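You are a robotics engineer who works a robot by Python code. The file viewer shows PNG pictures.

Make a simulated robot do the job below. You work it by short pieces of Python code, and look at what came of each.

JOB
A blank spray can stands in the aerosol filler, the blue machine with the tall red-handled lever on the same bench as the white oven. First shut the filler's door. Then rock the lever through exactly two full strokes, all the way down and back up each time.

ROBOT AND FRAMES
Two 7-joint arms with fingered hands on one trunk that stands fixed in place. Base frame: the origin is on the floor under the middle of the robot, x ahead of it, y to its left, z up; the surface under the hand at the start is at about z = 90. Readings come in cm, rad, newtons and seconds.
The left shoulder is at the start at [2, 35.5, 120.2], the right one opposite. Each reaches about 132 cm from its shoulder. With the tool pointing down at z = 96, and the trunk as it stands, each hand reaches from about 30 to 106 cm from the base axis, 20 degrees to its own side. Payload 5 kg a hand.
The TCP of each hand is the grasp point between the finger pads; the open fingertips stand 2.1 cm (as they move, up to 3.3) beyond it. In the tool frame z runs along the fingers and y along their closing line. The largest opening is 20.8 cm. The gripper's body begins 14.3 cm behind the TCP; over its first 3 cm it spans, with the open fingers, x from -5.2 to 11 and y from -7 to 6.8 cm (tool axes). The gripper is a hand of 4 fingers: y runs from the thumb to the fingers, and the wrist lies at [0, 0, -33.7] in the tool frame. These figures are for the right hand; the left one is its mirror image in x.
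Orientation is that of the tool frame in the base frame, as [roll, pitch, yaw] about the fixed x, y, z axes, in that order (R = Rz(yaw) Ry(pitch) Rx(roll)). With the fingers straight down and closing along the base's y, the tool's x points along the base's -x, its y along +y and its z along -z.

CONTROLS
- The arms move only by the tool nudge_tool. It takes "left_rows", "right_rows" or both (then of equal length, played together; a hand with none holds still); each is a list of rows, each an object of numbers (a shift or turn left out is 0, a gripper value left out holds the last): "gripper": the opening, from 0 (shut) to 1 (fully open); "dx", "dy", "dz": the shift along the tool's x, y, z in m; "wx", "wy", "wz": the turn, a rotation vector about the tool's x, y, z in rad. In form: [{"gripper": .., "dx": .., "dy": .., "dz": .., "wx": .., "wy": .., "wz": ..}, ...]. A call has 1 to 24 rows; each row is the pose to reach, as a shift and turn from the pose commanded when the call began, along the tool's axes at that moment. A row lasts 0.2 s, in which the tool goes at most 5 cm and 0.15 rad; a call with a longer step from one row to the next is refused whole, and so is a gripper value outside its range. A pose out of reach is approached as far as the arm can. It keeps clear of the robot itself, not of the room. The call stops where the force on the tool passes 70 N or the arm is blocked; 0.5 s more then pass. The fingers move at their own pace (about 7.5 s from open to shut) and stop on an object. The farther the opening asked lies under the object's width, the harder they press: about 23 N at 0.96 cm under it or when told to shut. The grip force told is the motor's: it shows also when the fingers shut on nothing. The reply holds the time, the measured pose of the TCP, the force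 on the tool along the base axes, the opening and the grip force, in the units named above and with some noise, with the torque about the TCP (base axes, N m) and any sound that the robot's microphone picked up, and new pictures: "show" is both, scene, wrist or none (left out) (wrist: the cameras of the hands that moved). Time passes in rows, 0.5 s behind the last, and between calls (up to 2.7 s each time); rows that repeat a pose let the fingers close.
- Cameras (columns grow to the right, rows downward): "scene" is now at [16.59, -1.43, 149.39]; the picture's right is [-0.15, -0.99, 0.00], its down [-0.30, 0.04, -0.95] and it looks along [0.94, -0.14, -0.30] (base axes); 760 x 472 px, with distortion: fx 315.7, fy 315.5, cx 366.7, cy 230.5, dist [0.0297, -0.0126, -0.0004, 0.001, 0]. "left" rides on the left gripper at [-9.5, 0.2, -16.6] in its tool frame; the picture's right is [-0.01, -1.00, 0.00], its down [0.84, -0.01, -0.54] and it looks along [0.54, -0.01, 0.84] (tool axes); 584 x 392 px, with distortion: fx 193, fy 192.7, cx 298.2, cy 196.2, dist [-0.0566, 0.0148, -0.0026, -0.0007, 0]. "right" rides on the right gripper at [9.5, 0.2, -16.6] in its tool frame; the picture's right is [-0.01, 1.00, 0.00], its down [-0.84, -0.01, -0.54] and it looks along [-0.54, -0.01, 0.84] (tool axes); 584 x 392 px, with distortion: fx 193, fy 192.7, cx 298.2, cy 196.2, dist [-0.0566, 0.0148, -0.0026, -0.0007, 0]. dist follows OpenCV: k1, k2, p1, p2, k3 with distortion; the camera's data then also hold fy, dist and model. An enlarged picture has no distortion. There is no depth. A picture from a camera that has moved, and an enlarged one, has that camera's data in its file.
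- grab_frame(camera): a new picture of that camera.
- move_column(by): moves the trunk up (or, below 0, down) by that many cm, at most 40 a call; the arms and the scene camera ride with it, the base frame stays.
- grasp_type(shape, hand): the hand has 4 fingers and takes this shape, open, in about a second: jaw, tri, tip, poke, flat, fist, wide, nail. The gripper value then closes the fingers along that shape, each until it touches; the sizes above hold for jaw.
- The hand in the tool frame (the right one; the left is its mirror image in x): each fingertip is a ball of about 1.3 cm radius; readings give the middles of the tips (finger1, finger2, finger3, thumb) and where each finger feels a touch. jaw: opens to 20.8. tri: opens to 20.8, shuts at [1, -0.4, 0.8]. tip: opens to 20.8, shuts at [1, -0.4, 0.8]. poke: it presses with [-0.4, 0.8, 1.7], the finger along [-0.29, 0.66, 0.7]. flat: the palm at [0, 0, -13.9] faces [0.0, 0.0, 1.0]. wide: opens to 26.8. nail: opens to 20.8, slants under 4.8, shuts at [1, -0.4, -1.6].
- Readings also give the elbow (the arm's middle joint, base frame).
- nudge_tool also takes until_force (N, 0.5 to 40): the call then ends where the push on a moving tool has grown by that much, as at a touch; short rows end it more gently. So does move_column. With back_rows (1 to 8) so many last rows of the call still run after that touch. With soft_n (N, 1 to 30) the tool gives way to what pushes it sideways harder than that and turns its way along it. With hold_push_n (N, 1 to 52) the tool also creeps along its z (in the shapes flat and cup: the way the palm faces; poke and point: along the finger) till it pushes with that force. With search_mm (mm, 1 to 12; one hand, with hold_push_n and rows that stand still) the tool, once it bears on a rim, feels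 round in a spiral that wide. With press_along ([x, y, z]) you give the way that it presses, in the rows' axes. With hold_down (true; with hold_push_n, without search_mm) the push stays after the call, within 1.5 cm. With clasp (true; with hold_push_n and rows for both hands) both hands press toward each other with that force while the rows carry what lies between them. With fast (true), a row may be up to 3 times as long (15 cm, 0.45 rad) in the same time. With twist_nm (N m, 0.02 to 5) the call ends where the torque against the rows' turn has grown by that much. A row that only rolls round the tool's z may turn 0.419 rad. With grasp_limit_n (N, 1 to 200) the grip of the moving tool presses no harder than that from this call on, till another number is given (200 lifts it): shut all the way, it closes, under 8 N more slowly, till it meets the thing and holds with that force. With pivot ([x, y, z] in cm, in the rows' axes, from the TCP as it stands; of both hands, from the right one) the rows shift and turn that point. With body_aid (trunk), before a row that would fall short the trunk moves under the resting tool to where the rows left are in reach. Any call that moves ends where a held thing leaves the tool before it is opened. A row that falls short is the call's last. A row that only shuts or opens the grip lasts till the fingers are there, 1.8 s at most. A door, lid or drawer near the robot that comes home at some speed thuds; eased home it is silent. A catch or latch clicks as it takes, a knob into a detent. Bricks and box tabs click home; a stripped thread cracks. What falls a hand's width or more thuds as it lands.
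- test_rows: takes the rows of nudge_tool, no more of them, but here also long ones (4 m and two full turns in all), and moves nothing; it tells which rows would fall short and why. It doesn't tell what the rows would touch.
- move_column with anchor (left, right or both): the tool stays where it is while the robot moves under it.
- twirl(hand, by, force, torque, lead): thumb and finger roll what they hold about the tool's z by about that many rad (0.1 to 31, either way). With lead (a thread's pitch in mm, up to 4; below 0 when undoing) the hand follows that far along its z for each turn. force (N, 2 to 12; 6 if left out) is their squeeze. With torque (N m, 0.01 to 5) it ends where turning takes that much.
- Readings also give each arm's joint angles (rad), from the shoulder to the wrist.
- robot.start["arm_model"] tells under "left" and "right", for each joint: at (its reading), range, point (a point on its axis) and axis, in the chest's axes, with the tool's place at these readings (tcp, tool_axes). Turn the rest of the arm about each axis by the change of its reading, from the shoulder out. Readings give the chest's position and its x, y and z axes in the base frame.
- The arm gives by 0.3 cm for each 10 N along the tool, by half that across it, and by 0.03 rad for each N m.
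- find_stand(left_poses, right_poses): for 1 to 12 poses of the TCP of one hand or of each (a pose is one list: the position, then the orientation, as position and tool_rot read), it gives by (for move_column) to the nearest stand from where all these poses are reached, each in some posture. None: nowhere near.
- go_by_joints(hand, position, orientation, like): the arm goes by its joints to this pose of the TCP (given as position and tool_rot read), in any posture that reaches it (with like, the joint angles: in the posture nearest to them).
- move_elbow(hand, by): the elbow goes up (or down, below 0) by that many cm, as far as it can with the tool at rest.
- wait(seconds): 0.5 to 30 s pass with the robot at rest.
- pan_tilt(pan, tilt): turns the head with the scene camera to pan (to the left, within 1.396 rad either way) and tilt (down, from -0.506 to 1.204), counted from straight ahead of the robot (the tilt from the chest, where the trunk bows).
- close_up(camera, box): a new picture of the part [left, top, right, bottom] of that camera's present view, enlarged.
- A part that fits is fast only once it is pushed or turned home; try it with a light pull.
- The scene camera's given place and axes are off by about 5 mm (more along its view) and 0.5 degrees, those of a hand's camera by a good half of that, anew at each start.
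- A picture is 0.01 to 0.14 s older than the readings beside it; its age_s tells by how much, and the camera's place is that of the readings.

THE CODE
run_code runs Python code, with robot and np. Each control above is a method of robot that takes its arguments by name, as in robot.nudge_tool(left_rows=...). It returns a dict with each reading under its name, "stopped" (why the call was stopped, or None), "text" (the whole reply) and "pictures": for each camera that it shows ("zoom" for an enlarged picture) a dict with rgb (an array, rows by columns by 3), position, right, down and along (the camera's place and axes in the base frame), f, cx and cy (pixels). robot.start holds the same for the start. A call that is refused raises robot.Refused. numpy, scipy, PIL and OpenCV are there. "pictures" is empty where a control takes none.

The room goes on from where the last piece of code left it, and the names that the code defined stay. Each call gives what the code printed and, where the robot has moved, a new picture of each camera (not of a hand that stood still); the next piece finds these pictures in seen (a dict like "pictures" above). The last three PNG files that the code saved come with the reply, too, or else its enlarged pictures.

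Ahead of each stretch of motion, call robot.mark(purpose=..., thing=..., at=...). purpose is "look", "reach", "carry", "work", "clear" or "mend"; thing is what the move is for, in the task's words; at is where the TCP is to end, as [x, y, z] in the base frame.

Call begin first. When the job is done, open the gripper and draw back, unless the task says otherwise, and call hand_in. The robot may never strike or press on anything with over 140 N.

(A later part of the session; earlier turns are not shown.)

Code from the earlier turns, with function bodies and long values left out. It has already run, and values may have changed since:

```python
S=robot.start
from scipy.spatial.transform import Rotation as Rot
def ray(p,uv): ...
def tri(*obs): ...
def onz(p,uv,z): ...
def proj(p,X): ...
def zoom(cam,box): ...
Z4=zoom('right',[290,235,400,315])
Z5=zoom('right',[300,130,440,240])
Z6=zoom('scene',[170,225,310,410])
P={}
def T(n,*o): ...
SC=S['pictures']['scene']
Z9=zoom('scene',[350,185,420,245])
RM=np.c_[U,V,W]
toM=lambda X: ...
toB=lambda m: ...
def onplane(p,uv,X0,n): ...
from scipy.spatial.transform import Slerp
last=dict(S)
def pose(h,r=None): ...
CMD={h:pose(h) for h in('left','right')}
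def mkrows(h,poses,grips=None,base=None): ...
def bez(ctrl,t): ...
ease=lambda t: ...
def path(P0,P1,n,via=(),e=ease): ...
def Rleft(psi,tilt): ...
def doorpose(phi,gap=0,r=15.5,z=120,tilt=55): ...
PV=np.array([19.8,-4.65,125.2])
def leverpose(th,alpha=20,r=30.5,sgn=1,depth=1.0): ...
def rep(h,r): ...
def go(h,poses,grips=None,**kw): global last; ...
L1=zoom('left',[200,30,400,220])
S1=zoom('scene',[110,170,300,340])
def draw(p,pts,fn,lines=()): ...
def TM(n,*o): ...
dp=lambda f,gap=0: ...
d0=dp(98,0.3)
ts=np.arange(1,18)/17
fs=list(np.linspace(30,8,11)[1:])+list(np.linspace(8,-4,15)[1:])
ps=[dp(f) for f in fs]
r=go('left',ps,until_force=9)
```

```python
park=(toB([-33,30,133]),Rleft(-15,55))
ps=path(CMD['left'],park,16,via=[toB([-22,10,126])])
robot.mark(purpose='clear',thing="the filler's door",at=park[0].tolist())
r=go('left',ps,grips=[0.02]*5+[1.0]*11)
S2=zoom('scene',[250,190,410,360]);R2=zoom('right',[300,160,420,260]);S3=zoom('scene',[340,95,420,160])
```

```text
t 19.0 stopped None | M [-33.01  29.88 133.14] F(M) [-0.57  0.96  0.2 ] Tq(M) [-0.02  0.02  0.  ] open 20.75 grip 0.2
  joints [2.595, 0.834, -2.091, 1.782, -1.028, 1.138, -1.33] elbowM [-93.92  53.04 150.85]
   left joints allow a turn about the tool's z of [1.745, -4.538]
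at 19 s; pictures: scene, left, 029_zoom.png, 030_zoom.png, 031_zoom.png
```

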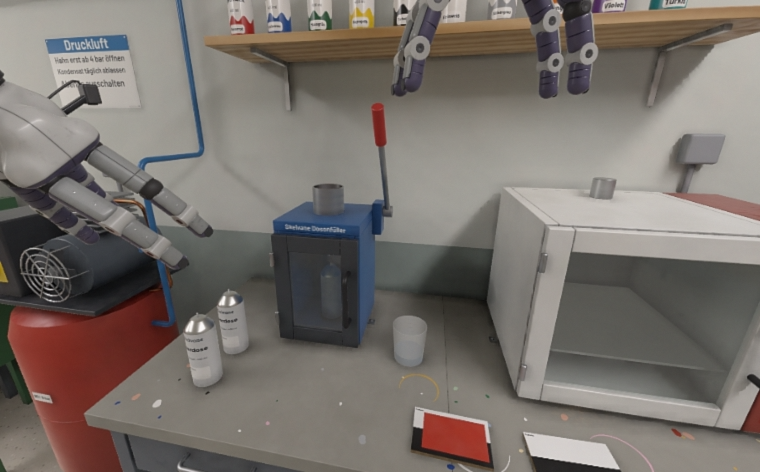

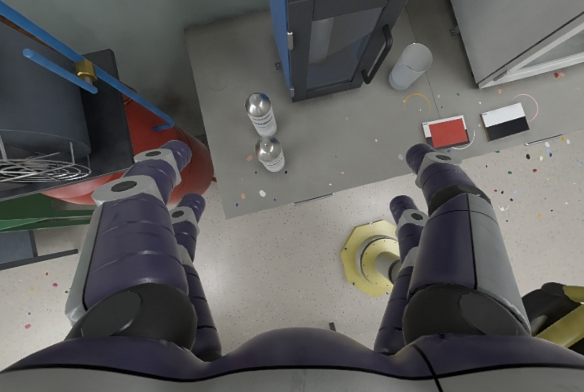

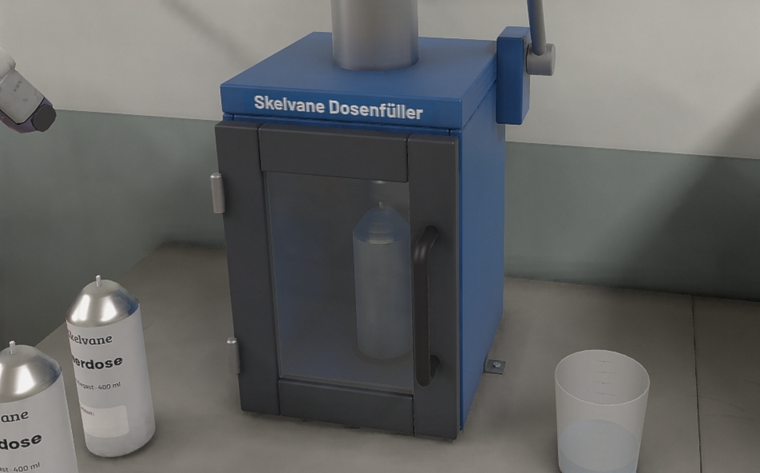

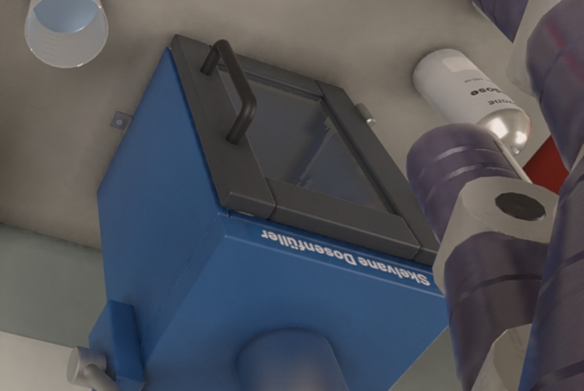

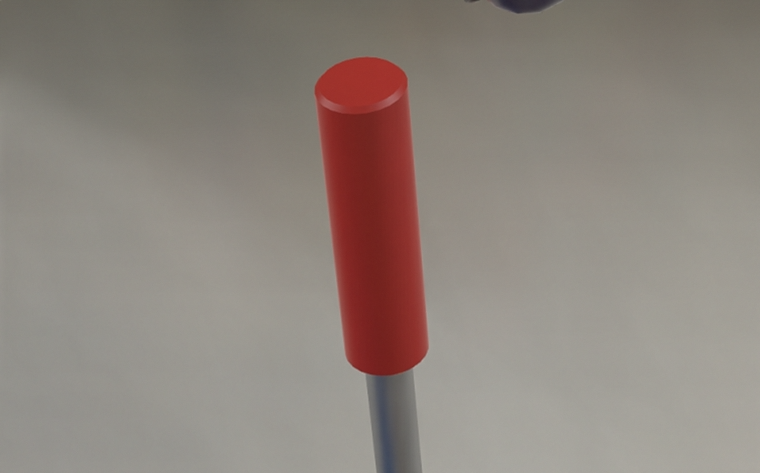

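```python
print('dia',93/S3['f']*((P['lever_top']-S3['position'])@S3['along']))
def leverpose(th,alpha=20,gamma=8,r=31.0,depth=0.6):
    t,al,g=np.radians([th,alpha,gamma])
    rad=np.array([-np.sin(t),0,np.cos(t)]);tan=np.array([-np.cos(t),0,-np.sin(t)]);ax=np.cos(g)*np.array([0,1.,0])+np.sin(g)*tan
    z=np.cos(al)*ax-np.sin(al)*rad
    x=(np.cos(al)*rad+np.sin(al)*ax)
    R=np.c_[x,np.cross(z,x),z]
    return toB(PV+r*rad+depth*z),RM@R
AM=S['arm_model']['right']
def fk(q):
    Rr=np.eye(3);t=np.zeros(3);pts=[];axs=[]
    for i in range(7):
        a=np.array(AM['axis'][i]);p=np.array(AM['point'][i])
        pts.append(Rr@p+t);axs.append(Rr@a)
        Ri=Rot.from_rotvec(a*(q[i]-AM['at'][i])).as_matrix()
        t=t+Rr@(p-Ri@p);Rr=Rr@Ri
    c=np.array(last['chest position'])
    return Rr@np.array(AM['tcp'])+t+c,Rr@np.array(AM['tool_axes']).T,np.array(pts)+c,np.array(axs)
from scipy.optimize import least_squares
lo,hi=np.array(AM['range']).T
def ik(Pz,q0):
    def f(q):
        p,R,_,_=fk(q);return np.r_[p-Pz[0],30*Rot.from_matrix(R@Pz[1].T).as_rotvec(),0.3*(q-q0)]
    s=least_squares(f,np.clip(q0,lo+1e-3,hi-1e-3),bounds=(lo,hi));return s.x,np.linalg.norm(s.fun[:6])
def ovend(m): return np.linalg.norm([max(0,-11.3-m[0]),max(0,m[1]+39),max(0,m[2]-132.5)])
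preR=leverpose(37,depth=-7.5)
ps=path(CMD['right'],preR,8,via=[leverpose(37,depth=-16)[0]])+[leverpose(37)]+[leverpose(t) for t in range(50,121,10)]
print(robot.test_rows(right_rows=mkrows('right',ps+[leverpose(t) for t in (105,90,75,60,45,33)]))['text'])
q=np.array(last['right_joint angles'])
for Pz in ps:
    q,e=ik(Pz,q);pts=fk(q)[2];el,wr=toM(pts[3]),toM(pts[5]);tc=toM(Pz[0])
    print(q,round(e,2),'tcp',tc,'el',el,'wr',wr,'oven %.1f'%min(min(ovend(wr+s*(el-wr)),ovend(wr+s*(tc-wr))) for s in np.linspace(0,1,20)))
```

```text
dia 2.7700205735502825
right hand would fall short: row 2, 3, 4 (row 2: joint 3, 6 at its end (1 is at the shoulder); short by 4.7 cm and 0.175 rad; another posture of the arm reaches the last pose; with body_aid the robot looks for a place from which the rows are in reach)
right fingertips at the last pose, as now bent (base frame): [[102.7, -15.4, 159.1], [105.0, -18.4, 154.7], [85.8, -14.8, 142.2], [83.4, -11.9, 146.6]]
[ 2.73  0.13 -2.57  0.79 -0.31  2.01  1.97] 0.25 tcp [-21.56 -23.6  155.84] el [-53.37 -50.08 165.55] wr [-21.09 -25.25 189.39] oven 29.8
[ 2.63  0.15 -2.57  0.66 -0.23  2.01  2.08] 0.89 tcp [-17.06 -22.58 155.73] el [-49.06 -49.73 163.01] wr [-15.2  -28.81 188.36] oven 29.0
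[ 2.49  0.17 -2.57  0.45 -0.1   2.01  2.25] 1.23 tcp [-11.28 -20.89 155.44] el [-43.53 -48.77 158.74] wr [ -7.91 -33.76 185.81] oven 29.2
[ 2.32  0.17 -2.49  0.2   0.02  2.01  2.49] 0.61 tcp [ -5.96 -18.66 154.91] el [-38.03 -46.72 152.79] wr [ -1.58 -38.43 181.6 ] oven 30.3
[ 2.4   0.32 -2.47  0.53  0.12  1.66  2.68] 0.01 tcp [ -2.24 -16.18 154.18] el [-38.75 -54.94 154.39] wr [  1.11 -41.73 175.93] oven 31.3
[ 2.48  0.45 -2.49  0.87  0.2   1.3   2.8 ] 0.01 tcp [ -0.34 -13.87 153.41] el [-40.75 -62.16 155.57] wr [ -0.02 -43.21 170.03] oven 30.6
[ 2.53  0.52 -2.5   1.07  0.26  1.06  2.86] 0.0 tcp [  0.29 -12.23 152.82] el [-42.15 -66.03 155.86] wr [ -2.08 -43.21 165.91] oven 29.1
[ 2.55  0.54 -2.5   1.14  0.28  0.97  2.88] 0.0 tcp [  0.38 -11.63 152.6 ] el [-42.61 -67.23 155.88] wr [ -3.03 -43.01 164.46] oven 28.5
[ 2.47  0.46 -2.46  1.11  0.31  0.9   2.87] 0.0 tcp [  1.2   -4.09 149.75] el [-40.48 -62.35 155.24] wr [ -2.21 -35.47 161.61] oven 27.2
[ 2.55  0.59 -2.42  1.46  0.23  0.59  2.66] 0.0 tcp [ -3.84  -4.09 144.93] el [-42.66 -69.37 155.05] wr [ -9.83 -35.47 155.73] oven 23.1
[ 2.54  0.68 -2.37  1.67  0.16  0.37  2.5 ] 0.0 tcp [ -6.91  -4.09 140.53] el [-42.58 -73.44 152.86] wr [-14.68 -35.47 150.12] oven 18.1
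[ 2.48  0.77 -2.31  1.84  0.06  0.17  2.36] 0.0 tcp [ -9.16  -4.09 135.66] el [-41.18 -76.49 149.18] wr [-18.49 -35.47 143.75] oven 13.7
[ 2.36  0.84 -2.23  1.96 -0.08 -0.01  2.22] 0.0 tcp [-10.54  -4.09 130.47] el [-38.93 -78.54 144.22] wr [-21.13 -35.47 136.82] oven 11.3
[ 2.18  0.9  -2.14  2.03 -0.26 -0.14  2.11] 0.0 tcp [-10.99  -4.09 125.12] el [-36.49 -79.69 138.27] wr [-22.52 -35.47 129.54] oven 11.8
[ 1.98  0.94 -2.03  2.05 -0.5  -0.24  2.04] 0.0 tcp [-10.51  -4.09 119.78] el [-34.44 -80.14 131.72] wr [-22.63 -35.47 122.12] oven 11.9
[ 1.76  0.95 -1.92  2.02 -0.8  -0.29  2.03] 0.01 tcp [ -9.11  -4.09 114.59] el [-33.13 -80.03 125.06] wr [-21.46 -35.47 114.8 ] oven 10.8
[ 1.6   0.93 -1.86  1.93 -1.18 -0.35  2.15] 0.01 tcp [ -6.83  -4.09 109.73] el [-32.3  -79.06 120.08] wr [-19.03 -35.47 107.8 ] oven 8.5
at 19 s; pictures: scene
```

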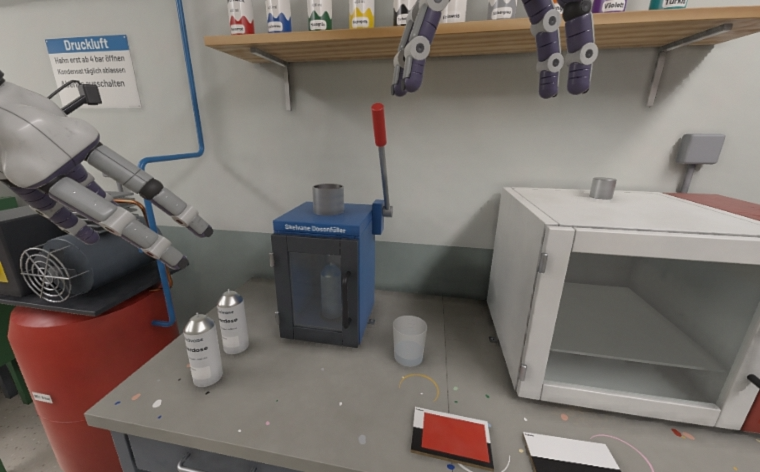

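```python
preR=leverpose(37,depth=-7.5)
sl=Slerp([0,1],Rot.from_matrix([CMD['right'][1],preR[1]]))
n=22
ps=[(bez([CMD['right'][0],toB([-6,-19,152]),preR[0]],ease(i/n)**1.5),sl(ease((i/n)**0.85)).as_matrix()) for i in range(1,n+1)]
t=robot.test_rows(right_rows=mkrows('right',ps))['text'];print(t)
if t.startswith('every'):
    robot.mark(purpose='reach',thing="the lever",at=preR[0].tolist())
    r=go('right',ps,grips=0.4)
```

```text
every row is in reach
right fingertips at the last pose, as now bent (base frame): [[97.2, -21.4, 161.3], [99.8, -24.5, 157.1], [81.4, -21.2, 143.3], [78.7, -18.2, 147.4]]
t 23.8 stopped None | M [  0.26 -11.64 152.64] F(M) [-0.48  0.14  0.6 ] Tq(M) [ 0.   -0.01 -0.02] open 8.24 grip 0.0
  joints [2.477, 0.607, -2.304, 1.141, 0.061, 0.951, 3.009] elbowM [-40.66 -69.56 152.81]
   right joints allow a turn about the tool's z of [0.175, -6.283]
at 24 s; pictures: scene, right
```

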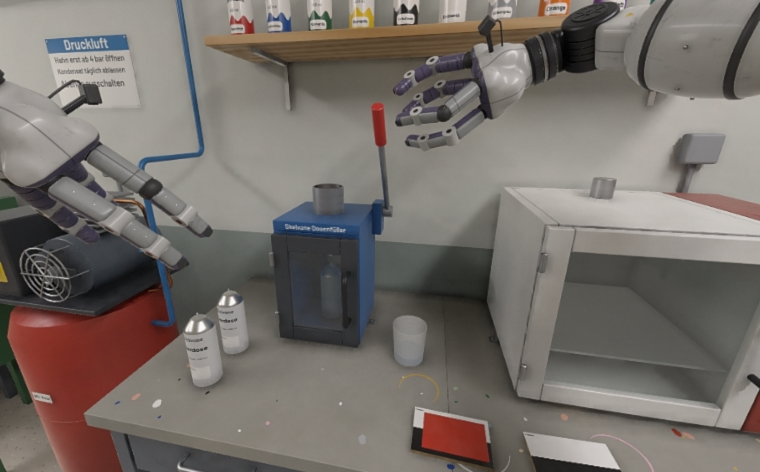

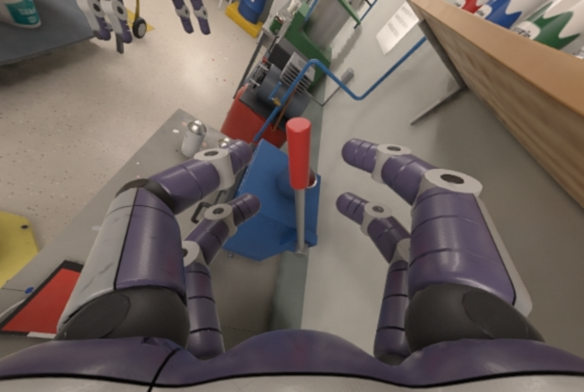

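```python
R3=zoom('right',[240,105,360,200]);R4=zoom('right',[250,195,350,265])
def lv(th,r):
    t=np.radians(th);return PV+r*np.array([-np.sin(t),0,np.cos(t)])
pts=[lv(37,36.2),lv(37,26.2),PV,PV+[0,-1.4,0],[0,0,126.2]]
draw(R3,pts,'a.png');draw(R4,pts,'b.png')
print(last['right_fingertips'])
```

```text
[[2.9, 5.38, 0.9], [-2.9, 5.44, 0.92], [-2.87, -5.43, 0.83], [2.88, -5.52, 0.95]]
at 24 s; pictures: a.png, b.png
```

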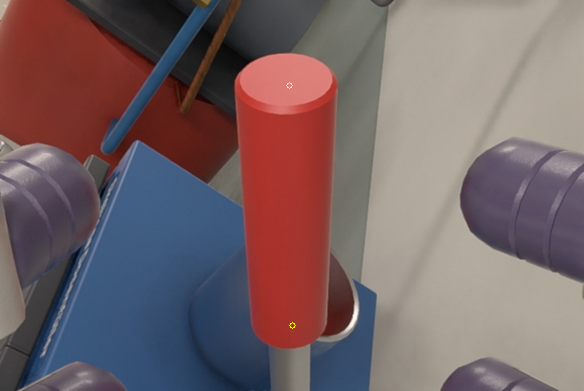

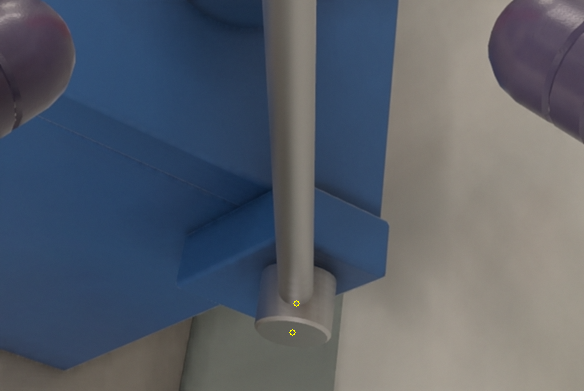

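```python
TM('top',(S3,(361,82)),(R3,(286,79)))
TM('bot',(S3,(387,352)),(R3,(289,322)))
TM('hub',(Z9,(440,208)),(R4,(293,333)))
TM('hub3',(Z9,(440,208)),(R4,(293,333)),(Z4,(97,94)))
TM('FLT',(S1,(566,140)),(R3,(135,141)))
d=toM(P['top'])-toM(P['hub']);print(d,np.degrees(np.arctan2(-d[0],d[2])),np.hypot(d[0],d[2]))
```

```text
top [ -2.15  -4.55 154.22] [0.07 0.07]
bot [  3.87  -4.52 146.22] [0.12 0.12]
hub [ 19.77  -5.99 125.39] [0.17 0.17]
hub3 [ 19.78  -6.1  125.35] [0.29 0.05 0.24]
FLT [ -0.4   23.46 126.38] [0.19 0.19]
[-21.92   1.44  28.83] 37.24424117091094 36.21224156270213
at 24 s; pictures: none, as the robot has not moved
```

```python
PV=np.array([19.77,-4.57,125.35]);TH0=37.2
LP=lambda th:leverpose(th,r=31.1,depth=0.8)
g=LP(TH0)
ps=path(CMD['right'],g,8)+[g]
robot.mark(purpose='reach',thing="the lever",at=g[0].tolist())
r=go('right',ps,grips=list(np.linspace(0.39,0.22,8))+[0.0])
print(r['right_fingertips'])
R5=zoom('right',[200,110,400,260])
```

```text
t 27.9 stopped None | M [  0.82  -3.63 149.9 ] F(M) [-1.98  1.62 -0.1 ] Tq(M) [ 0.   -0.09  0.02] open 0.41 grip 20.5
  joints [2.405, 0.52, -2.267, 1.119, 0.073, 0.867, 3.004] elbowM [-38.51 -64.62 152.1 ]
   right_touch [None, [-3.12, 1.46, 0.28], [-2.91, -0.99, 0.63], None]
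   right joints allow a turn about the tool's z of [0.175, -6.283]
[[2.92, 1.11, 0.77], [-2.97, 2.34, 0.84], [-2.86, -1.99, 0.66], [2.93, -0.88, 0.84]]
at 28 s; pictures: scene, right, 041_zoom.png
```

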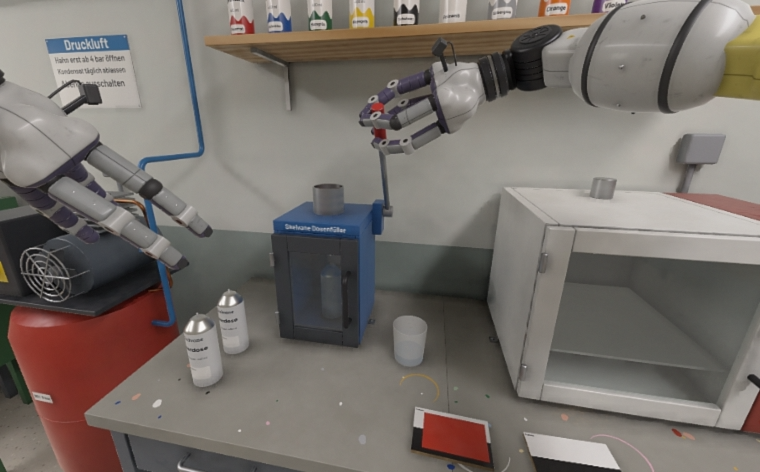

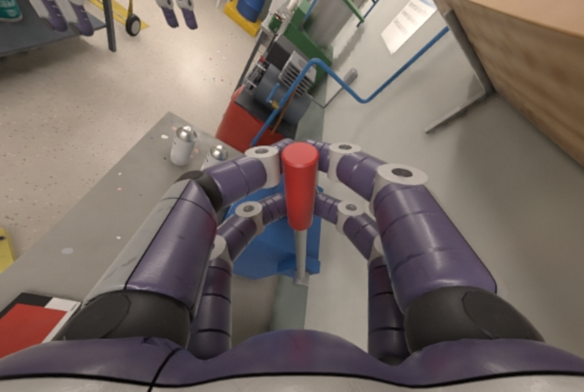

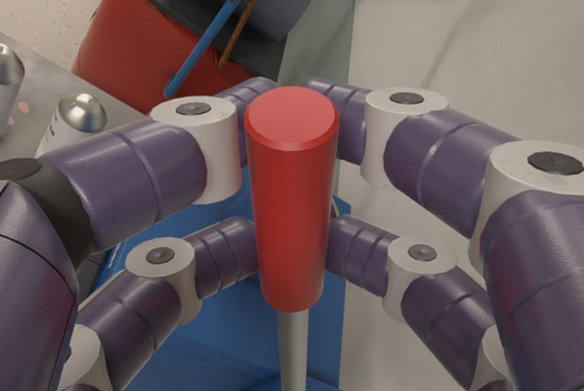

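```python
def lev(r=None):
    r=r or last
    p,R=pose('right',r);m=toM(p-0.8*R[:,2])-PV
    t=np.arctan2(-m[0],m[2]);F=RM.T@np.array(r['right_contact_force'])
    rad=np.array([-np.sin(t),0,np.cos(t)]);tan=np.array([-np.cos(t),0,-np.sin(t)])
    print('theta %.1f r %.2f v %.2f | Ft %.1f Fr %.1f Fv %.1f'%(np.degrees(t),np.hypot(m[0],m[2]),m[1],F@tan,F@rad,F[1]),r['right_fingertips'])
    return np.degrees(t)
ps=[LP(t) for t in np.linspace(TH0,74,25)[1:]]
robot.mark(purpose='work',thing="the lever",at=ps[-1][0].tolist())
r=go('right',ps,until_force=18);th=lev()
```

```text
t 32.0 stopped stopped in row 10 (right hand): the held thing left the tool; the commanded pose is now the measured one | M [ -4.4   -3.66 144.66] F(M) [1.73 4.57 2.4 ] Tq(M) [-0.02  0.02  0.15] open 0.37 grip 22.5
  joints [2.466, 0.656, -2.253, 1.485, -0.035, 0.552, 2.812] elbowM [-40.29 -71.5  151.17]
   right_touch [None, [-3.11, 1.49, 0.38], [-2.97, -0.85, 0.55], None]
   right joints allow a turn about the tool's z of [0.524, -6.283]
   stopped in row 10 (right hand) the held thing left the tool; the commanded pose is now the measured one
theta 51.2 r 31.20 v 0.16 | Ft -3.0 Fr 0.2 Fv 4.6 [[2.89, 1.18, 0.71], [-2.82, 2.41, 0.79], [-2.93, -1.97, 0.72], [2.95, -0.79, 0.81]]
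at 32 s; pictures: scene, right
```

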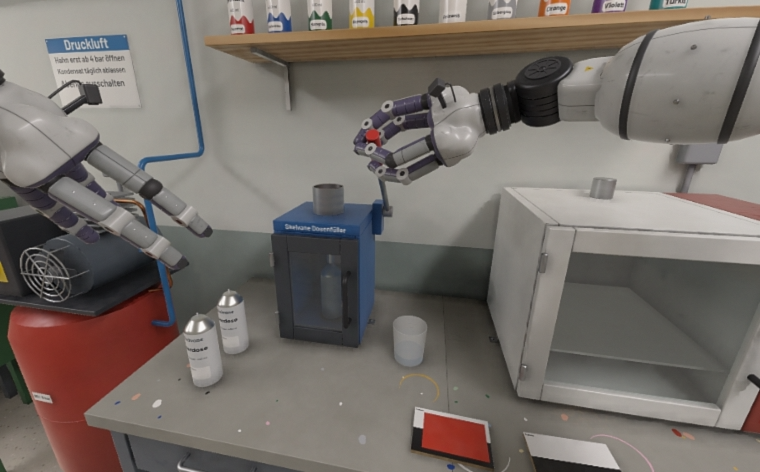

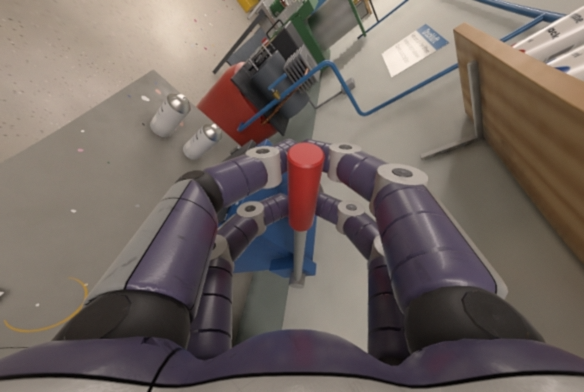

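```python
print(Rot.from_matrix(LP(th)[1].T@pose('right')[1]).as_rotvec()*57.3)
ps=[LP(t) for t in np.linspace(th,88,25)[1:]]
robot.mark(purpose='work',thing="the lever",at=ps[-1][0].tolist())
r=go('right',ps,until_force=16);th=lev()
```

```text
[ 0.15  0.43 -0.91]
t 40.4 stopped None | M [-11.11  -3.58 126.65] F(M) [0.7  5.37 8.3 ] Tq(M) [-0.15 -0.13  0.08] open 0.95 grip 2.6
  joints [2.264, 0.86, -2.203, 2.023, -0.386, -0.155, 2.321] elbowM [-36.75 -78.48 141.35]
   right_touch [None, [-3.09, 2.0, 0.45], [-3.07, -0.43, 0.46], None]
   right joints allow a turn about the tool's z of [3.491, -6.109]
theta 87.4 r 31.18 v 0.25 | Ft -8.3 Fr -0.3 Fv 5.4 [[2.9, 1.36, 0.68], [-2.89, 2.84, 0.84], [-2.87, -1.36, 0.49], [2.93, -0.74, 0.56]]
at 41 s; pictures: scene, right
```

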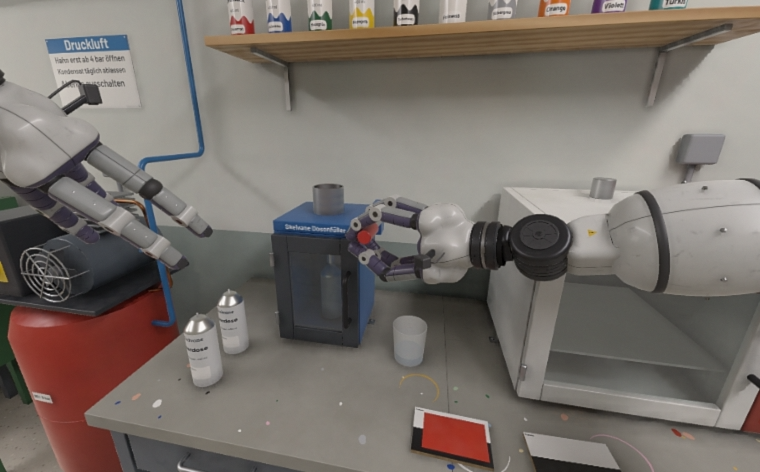

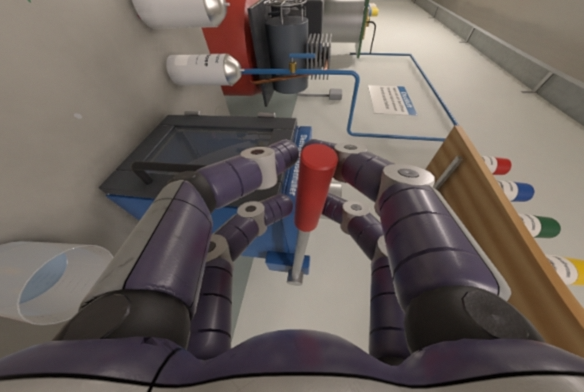

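```python
print(Rot.from_matrix(LP(th)[1].T@pose('right')[1]).as_rotvec()*57.3)
def shots(t0,t1,st=2):
    c=proj(SC,toB(lv((t0+t1)/2,36.2)))
    a=zoom('scene',[int(c[0]-60),int(c[1]-40),int(c[0]+60),int(c[1]+40)]);b=zoom('right',[200,120,400,300])
    pts=[lv(t,36.2) for t in np.arange(t0,t1+.1,st)]+[PV+[0,-1.45,0]]
    draw(a,pts,'a.png');draw(b,pts,'b.png');return a,b
a,b=shots(80,90)
```

```text
[-0.65 -0.47 -0.74]
at 43 s; pictures: a.png, b.png
```

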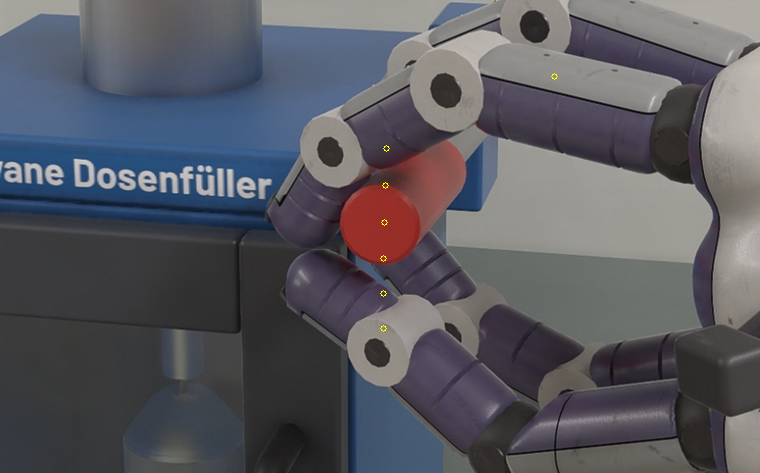

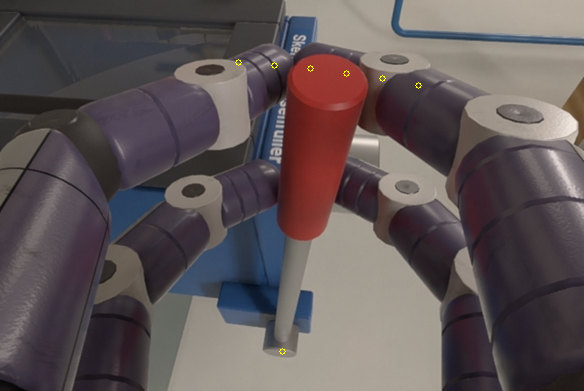

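```python
ps=[LP(t) for t in np.linspace(88,110,25)[1:]]
robot.mark(purpose='work',thing="the lever",at=ps[-1][0].tolist())
r=go('right',ps,grips=0.0,until_force=12);th=lev()
a,b=shots(round(th)-8,round(th)+2);print(round(th)-8)
```

```text
t 46.0 stopped stopped in row 8 (right hand): the force on the tool changed by as much as was asked; the commanded pose now lies on the row's line, as far along as the tool got | M [-11.08  -3.45 124.87] F(M) [-2.02  7.57 10.7 ] Tq(M) [-0.19 -0.06 -0.01] open 0.89 grip 23.0
  joints [2.208, 0.867, -2.19, 2.04, -0.49, -0.216, 2.283] elbowM [-36.43 -78.48 139.58]
   right_touch [[2.92, 3.37, -2.62], [-2.99, 2.12, 0.54], [-3.09, -0.07, 0.18], None]
   right joints allow a turn about the tool's z of [3.491, -5.934]
   heard thud
   stopped in row 8 (right hand) the force on the tool changed by as much as was asked; the commanded pose now lies on the row's line, as far along as the tool got
theta 90.7 r 31.14 v 0.38 | Ft -10.7 Fr 1.9 Fv 7.6 [[2.94, 1.53, 0.82], [-2.89, 2.98, 0.92], [-2.92, -1.04, 0.32], [3.04, -0.32, 0.29]]
83
at 48 s; pictures: scene, right, a.png, b.png
```

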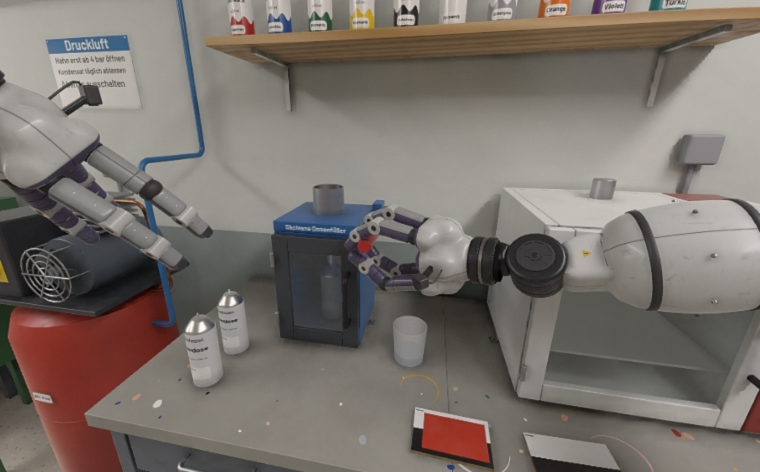

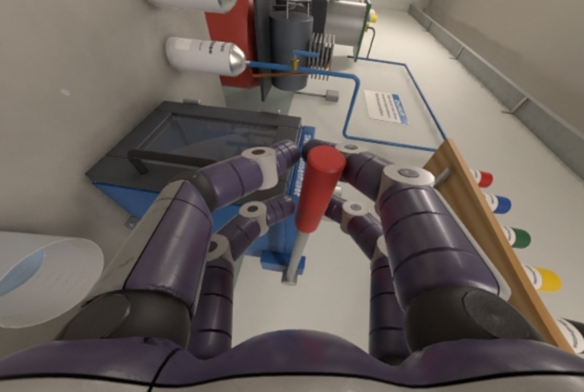

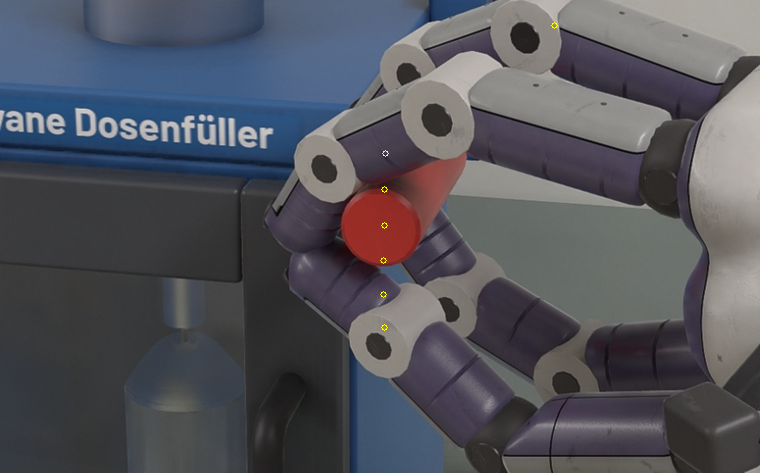

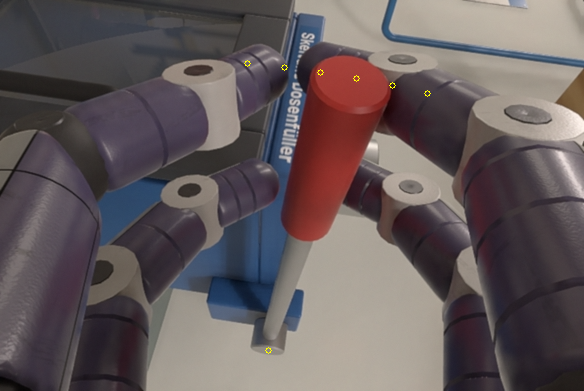

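```python
za=zoom('scene',[300,240,360,285]);zb_=zoom('scene',[380,180,760,470]);zc=zoom('left',[230,0,584,180])
```

```text
at 51 s; pictures: 053_zoom.png, 054_zoom.png, 055_zoom.png
```

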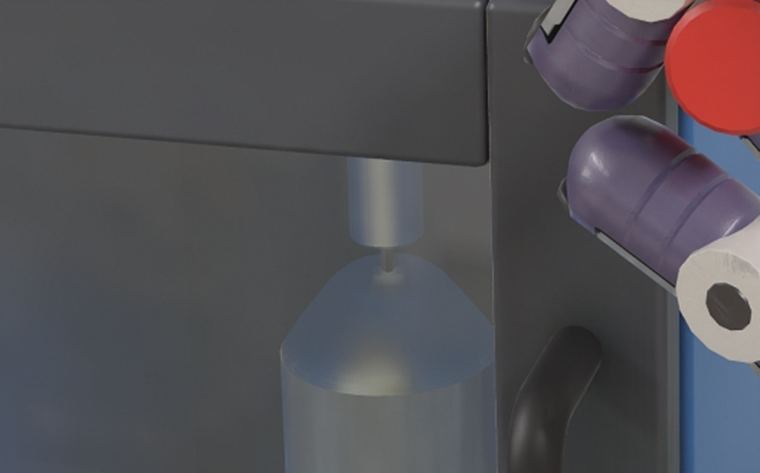

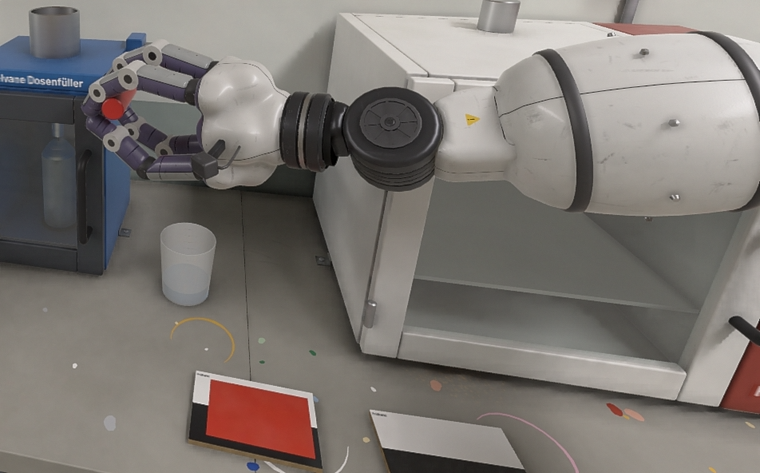

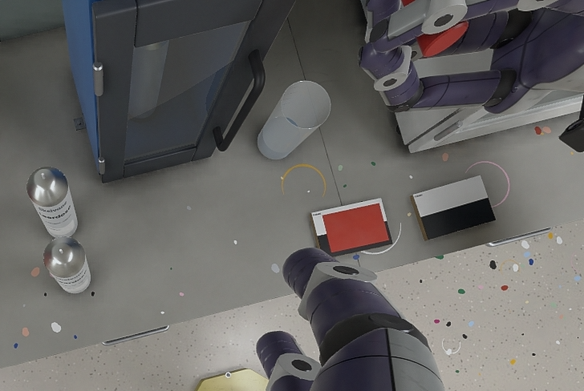

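```python
ps=[LP(t) for t in (91.6,92.4,93.1,93.6,93.8)]
robot.mark(purpose='work',thing="the lever",at=ps[-1][0].tolist())
r=go('right',ps,grips=0.0,until_force=28);th=lev()
a,b=shots(83,93)
```

```text
t 52.8 stopped None | M [-10.91  -3.6  124.27] F(M) [-4.51 13.79 31.4 ] Tq(M) [-0.61  0.06 -0.16] open 0.88 grip 3.5
  joints [2.19, 0.876, -2.18, 2.037, -0.485, -0.204, 2.274] elbowM [-36.11 -79.02 138.87]
   right_touch [[2.85, 3.87, -2.6], [-3.0, 2.72, 0.57], None, None]
   right joints allow a turn about the tool's z of [3.491, -5.934]
theta 91.8 r 30.98 v 0.23 | Ft -31.5 Fr 3.5 Fv 13.8 [[2.98, 2.05, 0.93], [-2.91, 3.68, 1.07], [-2.87, -0.94, 0.35], [2.93, -0.37, 0.48]]
at 54 s; pictures: scene, right, a.png, b.png
```

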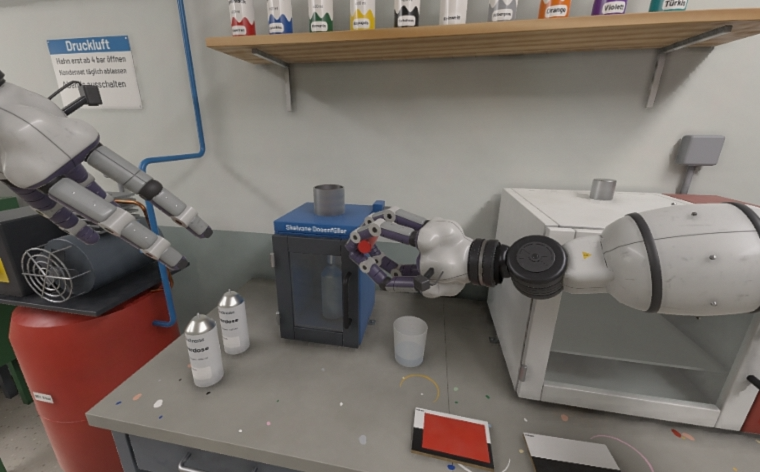

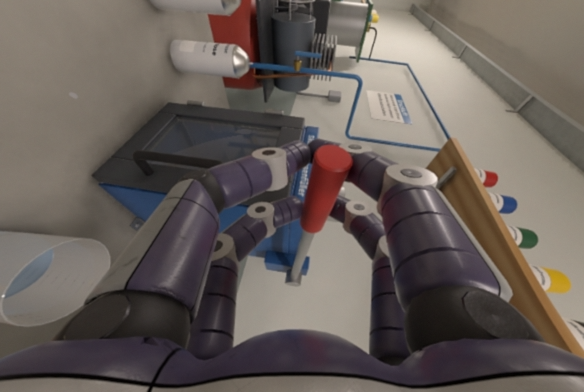

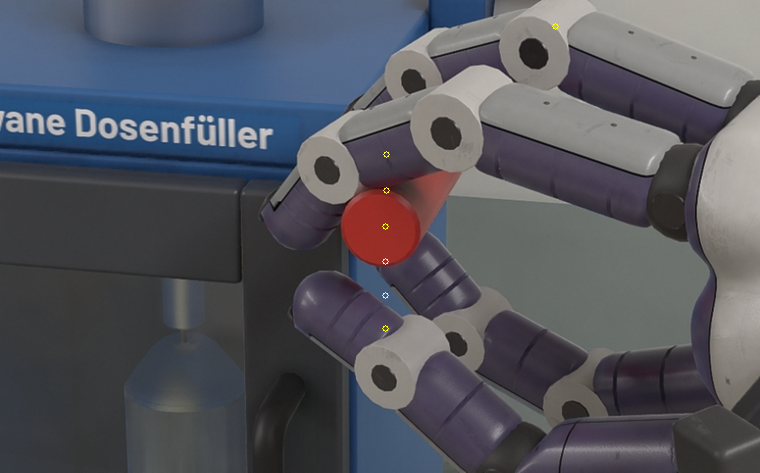

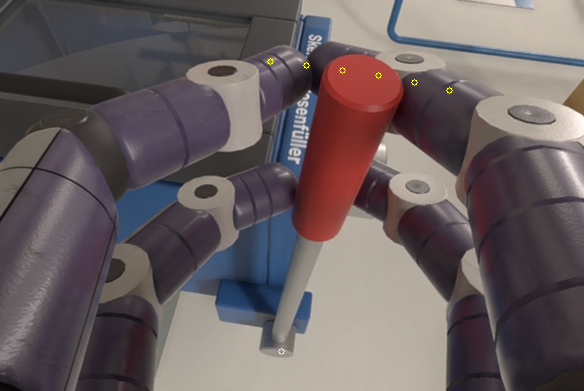

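```python
ps=[LP(93.8+(36.6-93.8)*(0.85*ease(i/24)+0.15*i/24)) for i in range(1,25)]
t=robot.test_rows(right_rows=mkrows('right',ps))['text'];print(t)
robot.mark(purpose='work',thing="the lever",at=ps[-1][0].tolist())
r=go('right',ps,grips=0.045);th=lev()
a,b=shots(35.2,41.2)
```

```text
every row is in reach
right fingertips at the last pose, as now bent (base frame): [[93.5, -13.5, 152.3], [97.3, -16.6, 148.8], [93.6, -16.7, 146.7], [91.6, -13.7, 151.3]]
t 62.1 stopped None | M [  1.31  -3.32 149.66] F(M) [-4.59 16.32  5.6 ] Tq(M) [0.45 0.02 0.14] open 1.09 grip 0.1
  joints [2.375, 0.518, -2.25, 1.094, 0.089, 0.881, 2.991] elbowM [-37.48 -63.89 151.68]
   right_touch [None, [-3.08, 1.03, 0.36], [-3.1, -1.18, 0.36], None]
   right joints allow a turn about the tool's z of [0.175, -6.283]
theta 37.0 r 30.78 v 0.50 | Ft 0.3 Fr 7.2 Fv 16.3 [[2.87, 1.82, 0.87], [-2.86, 1.79, 0.88], [-2.86, -1.89, 0.94], [2.91, -1.77, 0.76]]
at 62 s; pictures: scene, right, a.png, b.png
```

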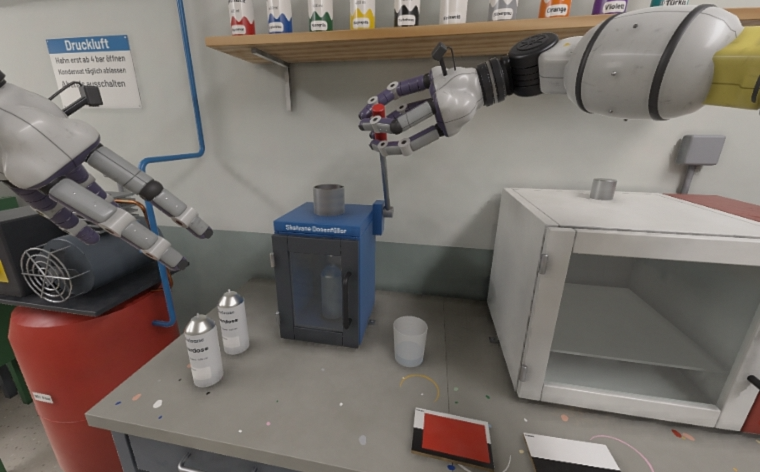

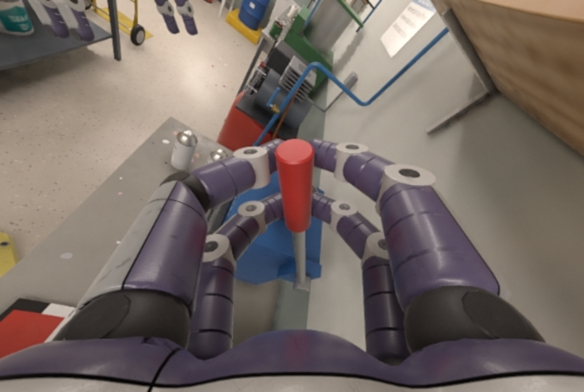

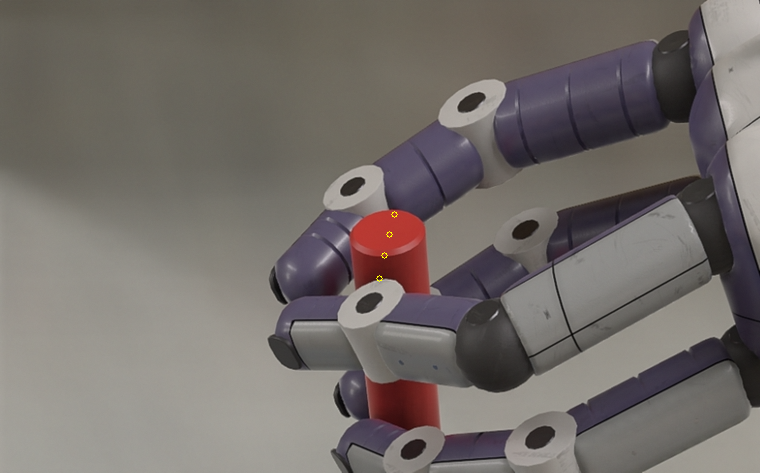

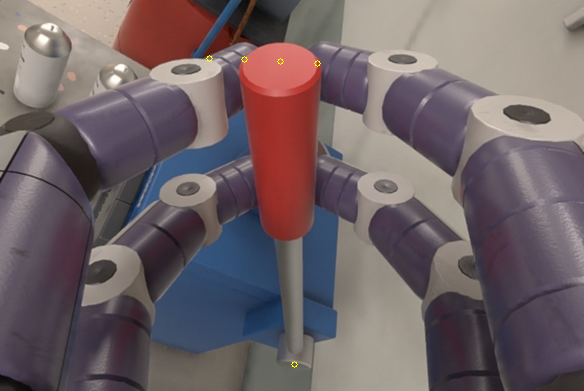

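```python
ps=[leverpose(36.6+(92.9-36.6)*(0.9*ease(i/24)+0.1*i/24),r=31.1,depth=0.8+0.3*min(1,i/5)) for i in range(1,25)]
robot.mark(purpose='work',thing="the lever",at=ps[-1][0].tolist())
r=go('right',ps);th=lev()
a,b=shots(83,93)
```

```text
t 67.4 stopped None | M [-10.59  -2.91 124.43] F(M) [ 7.14 20.07 27.2 ] Tq(M) [-0.72 -0.55  0.57] open 1.24 grip 0.1
  joints [2.168, 0.876, -2.147, 2.014, -0.508, -0.171, 2.285] elbowM [-35.66 -78.53 138.18]
   right_touch [[2.96, 3.68, -3.06], [-3.14, 2.3, -0.05], None, None]
   right joints allow a turn about the tool's z of [3.491, -5.934]
   heard thud
theta 91.6 r 30.64 v 0.92 | Ft -27.0 Fr -7.9 Fv 20.1 [[2.87, 1.82, 0.87], [-2.87, 2.62, 1.0], [-2.96, -1.76, 0.82], [2.91, -1.77, 0.76]]
at 67 s; pictures: scene, right, a.png, b.png
```

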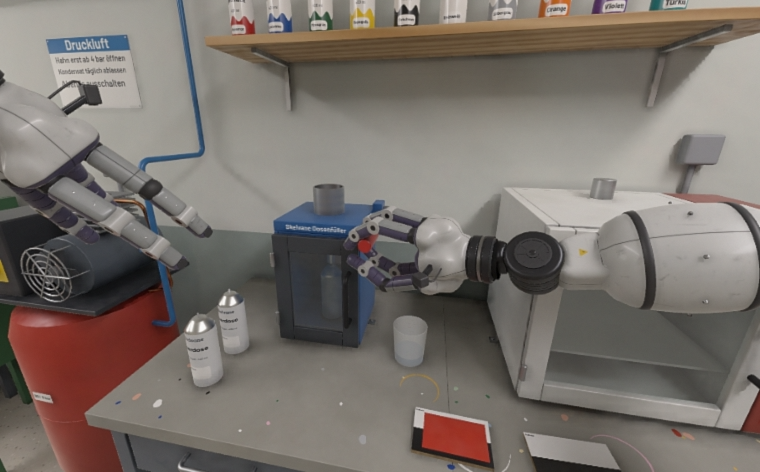

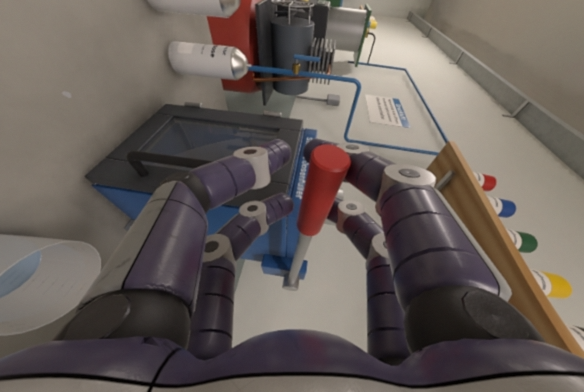

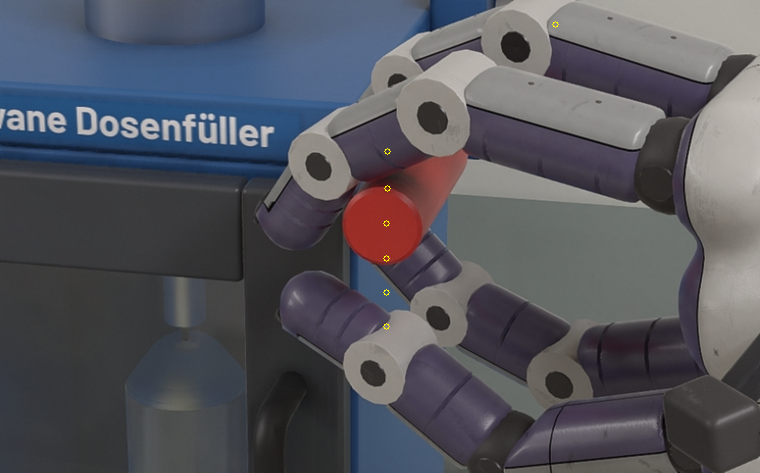

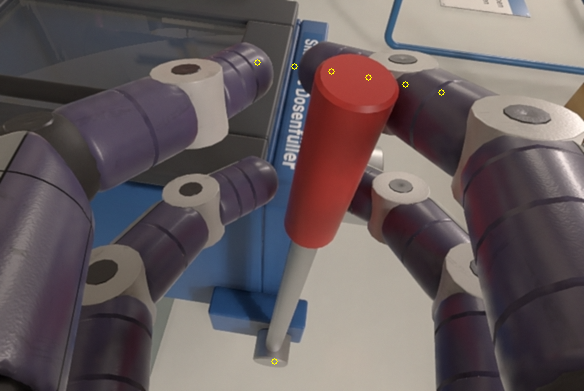

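```python
ps=[leverpose(92.9+(36.6-92.9)*(0.85*ease(i/24)+0.15*i/24),r=31.1,depth=1.1) for i in range(1,25)]
robot.mark(purpose='work',thing="the lever",at=ps[-1][0].tolist())
r=go('right',ps);th=lev()
a,b=shots(35.2,41.2)
```

```text
t 72.7 stopped None | M [  1.61  -3.65 149.42] F(M) [-2.47  5.59  1.5 ] Tq(M) [0.13 0.03 0.11] open 1.01 grip 0.0
  joints [2.388, 0.513, -2.272, 1.096, 0.099, 0.883, 2.986] elbowM [-37.94 -64.09 152.17]
   right_touch [None, [-3.15, 1.17, 0.41], [-3.08, -1.3, 0.57], None]
   right joints allow a turn about the tool's z of [0.175, -6.283]
theta 36.8 r 30.42 v 0.17 | Ft 1.1 Fr 2.7 Fv 5.6 [[2.96, 1.71, 0.77], [-2.91, 2.14, 0.99], [-2.84, -2.16, 0.96], [2.89, -1.65, 0.79]]
at 73 s; pictures: scene, right, a.png, b.png
```

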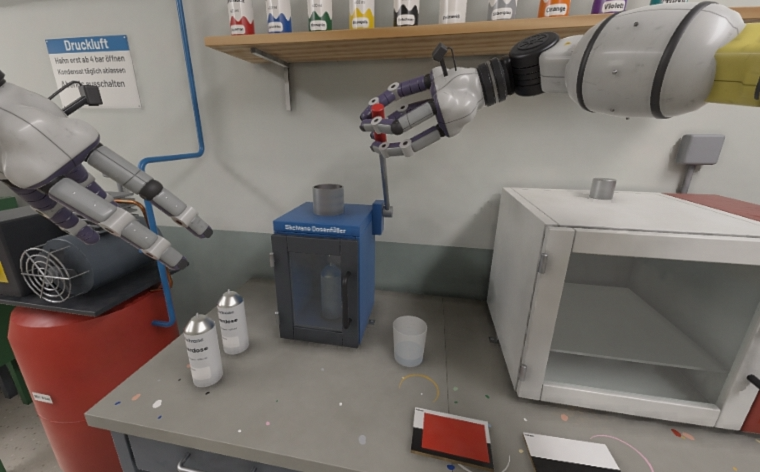

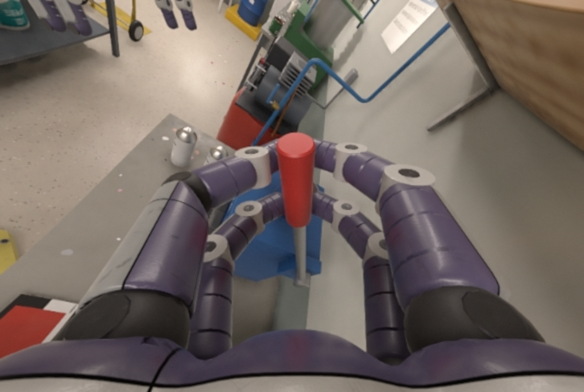

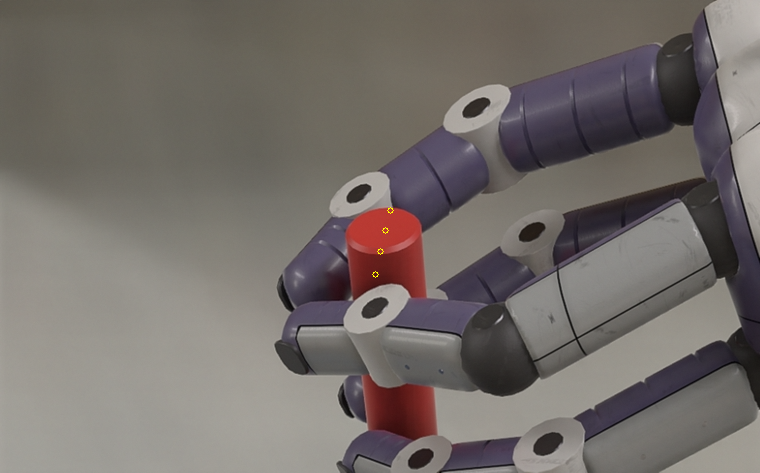

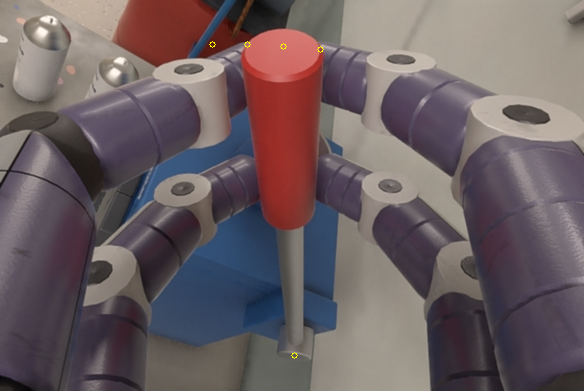

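```python
p0,R0=CMD['right']
end=(toB([-14,-22,152]),R0)
ps=[(p0,R0)]+path((p0,R0),end,14,via=[p0-14*R0[:,2]])
t=robot.test_rows(right_rows=mkrows('right',ps))['text'];print(t)
if not t.startswith('every'):
    end=(toB([-14,-22,150]),leverpose(48)[1])
    ps=[(p0,R0)]+path((p0,R0),end,14,via=[p0-14*R0[:,2]])
    t=robot.test_rows(right_rows=mkrows('right',ps))['text'];print(t)
if t.startswith('every'):
    robot.mark(purpose='clear',thing="the lever",at=end[0].tolist())
    r=go('right',ps,grips=[0.3]+[0.45]*5+[1.0]*9)
    f1=zoom('scene',[250,190,410,360]);f2=zoom('scene',[300,90,460,250])
```

```text
every row is in reach
right fingertips at the last pose, as now bent (base frame): [[72.6, -25.4, 154.2], [75.6, -28.3, 150.1], [72.1, -27.7, 147.6], [69.9, -24.9, 152.2]]
t 77.6 stopped None | M [-13.59 -22.21 151.22] F(M) [ 0.74 -0.26 -0.1 ] Tq(M) [-0.05  0.01 -0.01] open 20.67 grip 0.1
  joints [2.864, 0.827, -2.562, 1.606, 0.099, 0.85, 3.009] elbowM [-52.51 -83.28 153.9 ]
   right joints allow a turn about the tool's z of [0.0, -6.283]
at 78 s; pictures: scene, right, 075_zoom.png, 076_zoom.png
```

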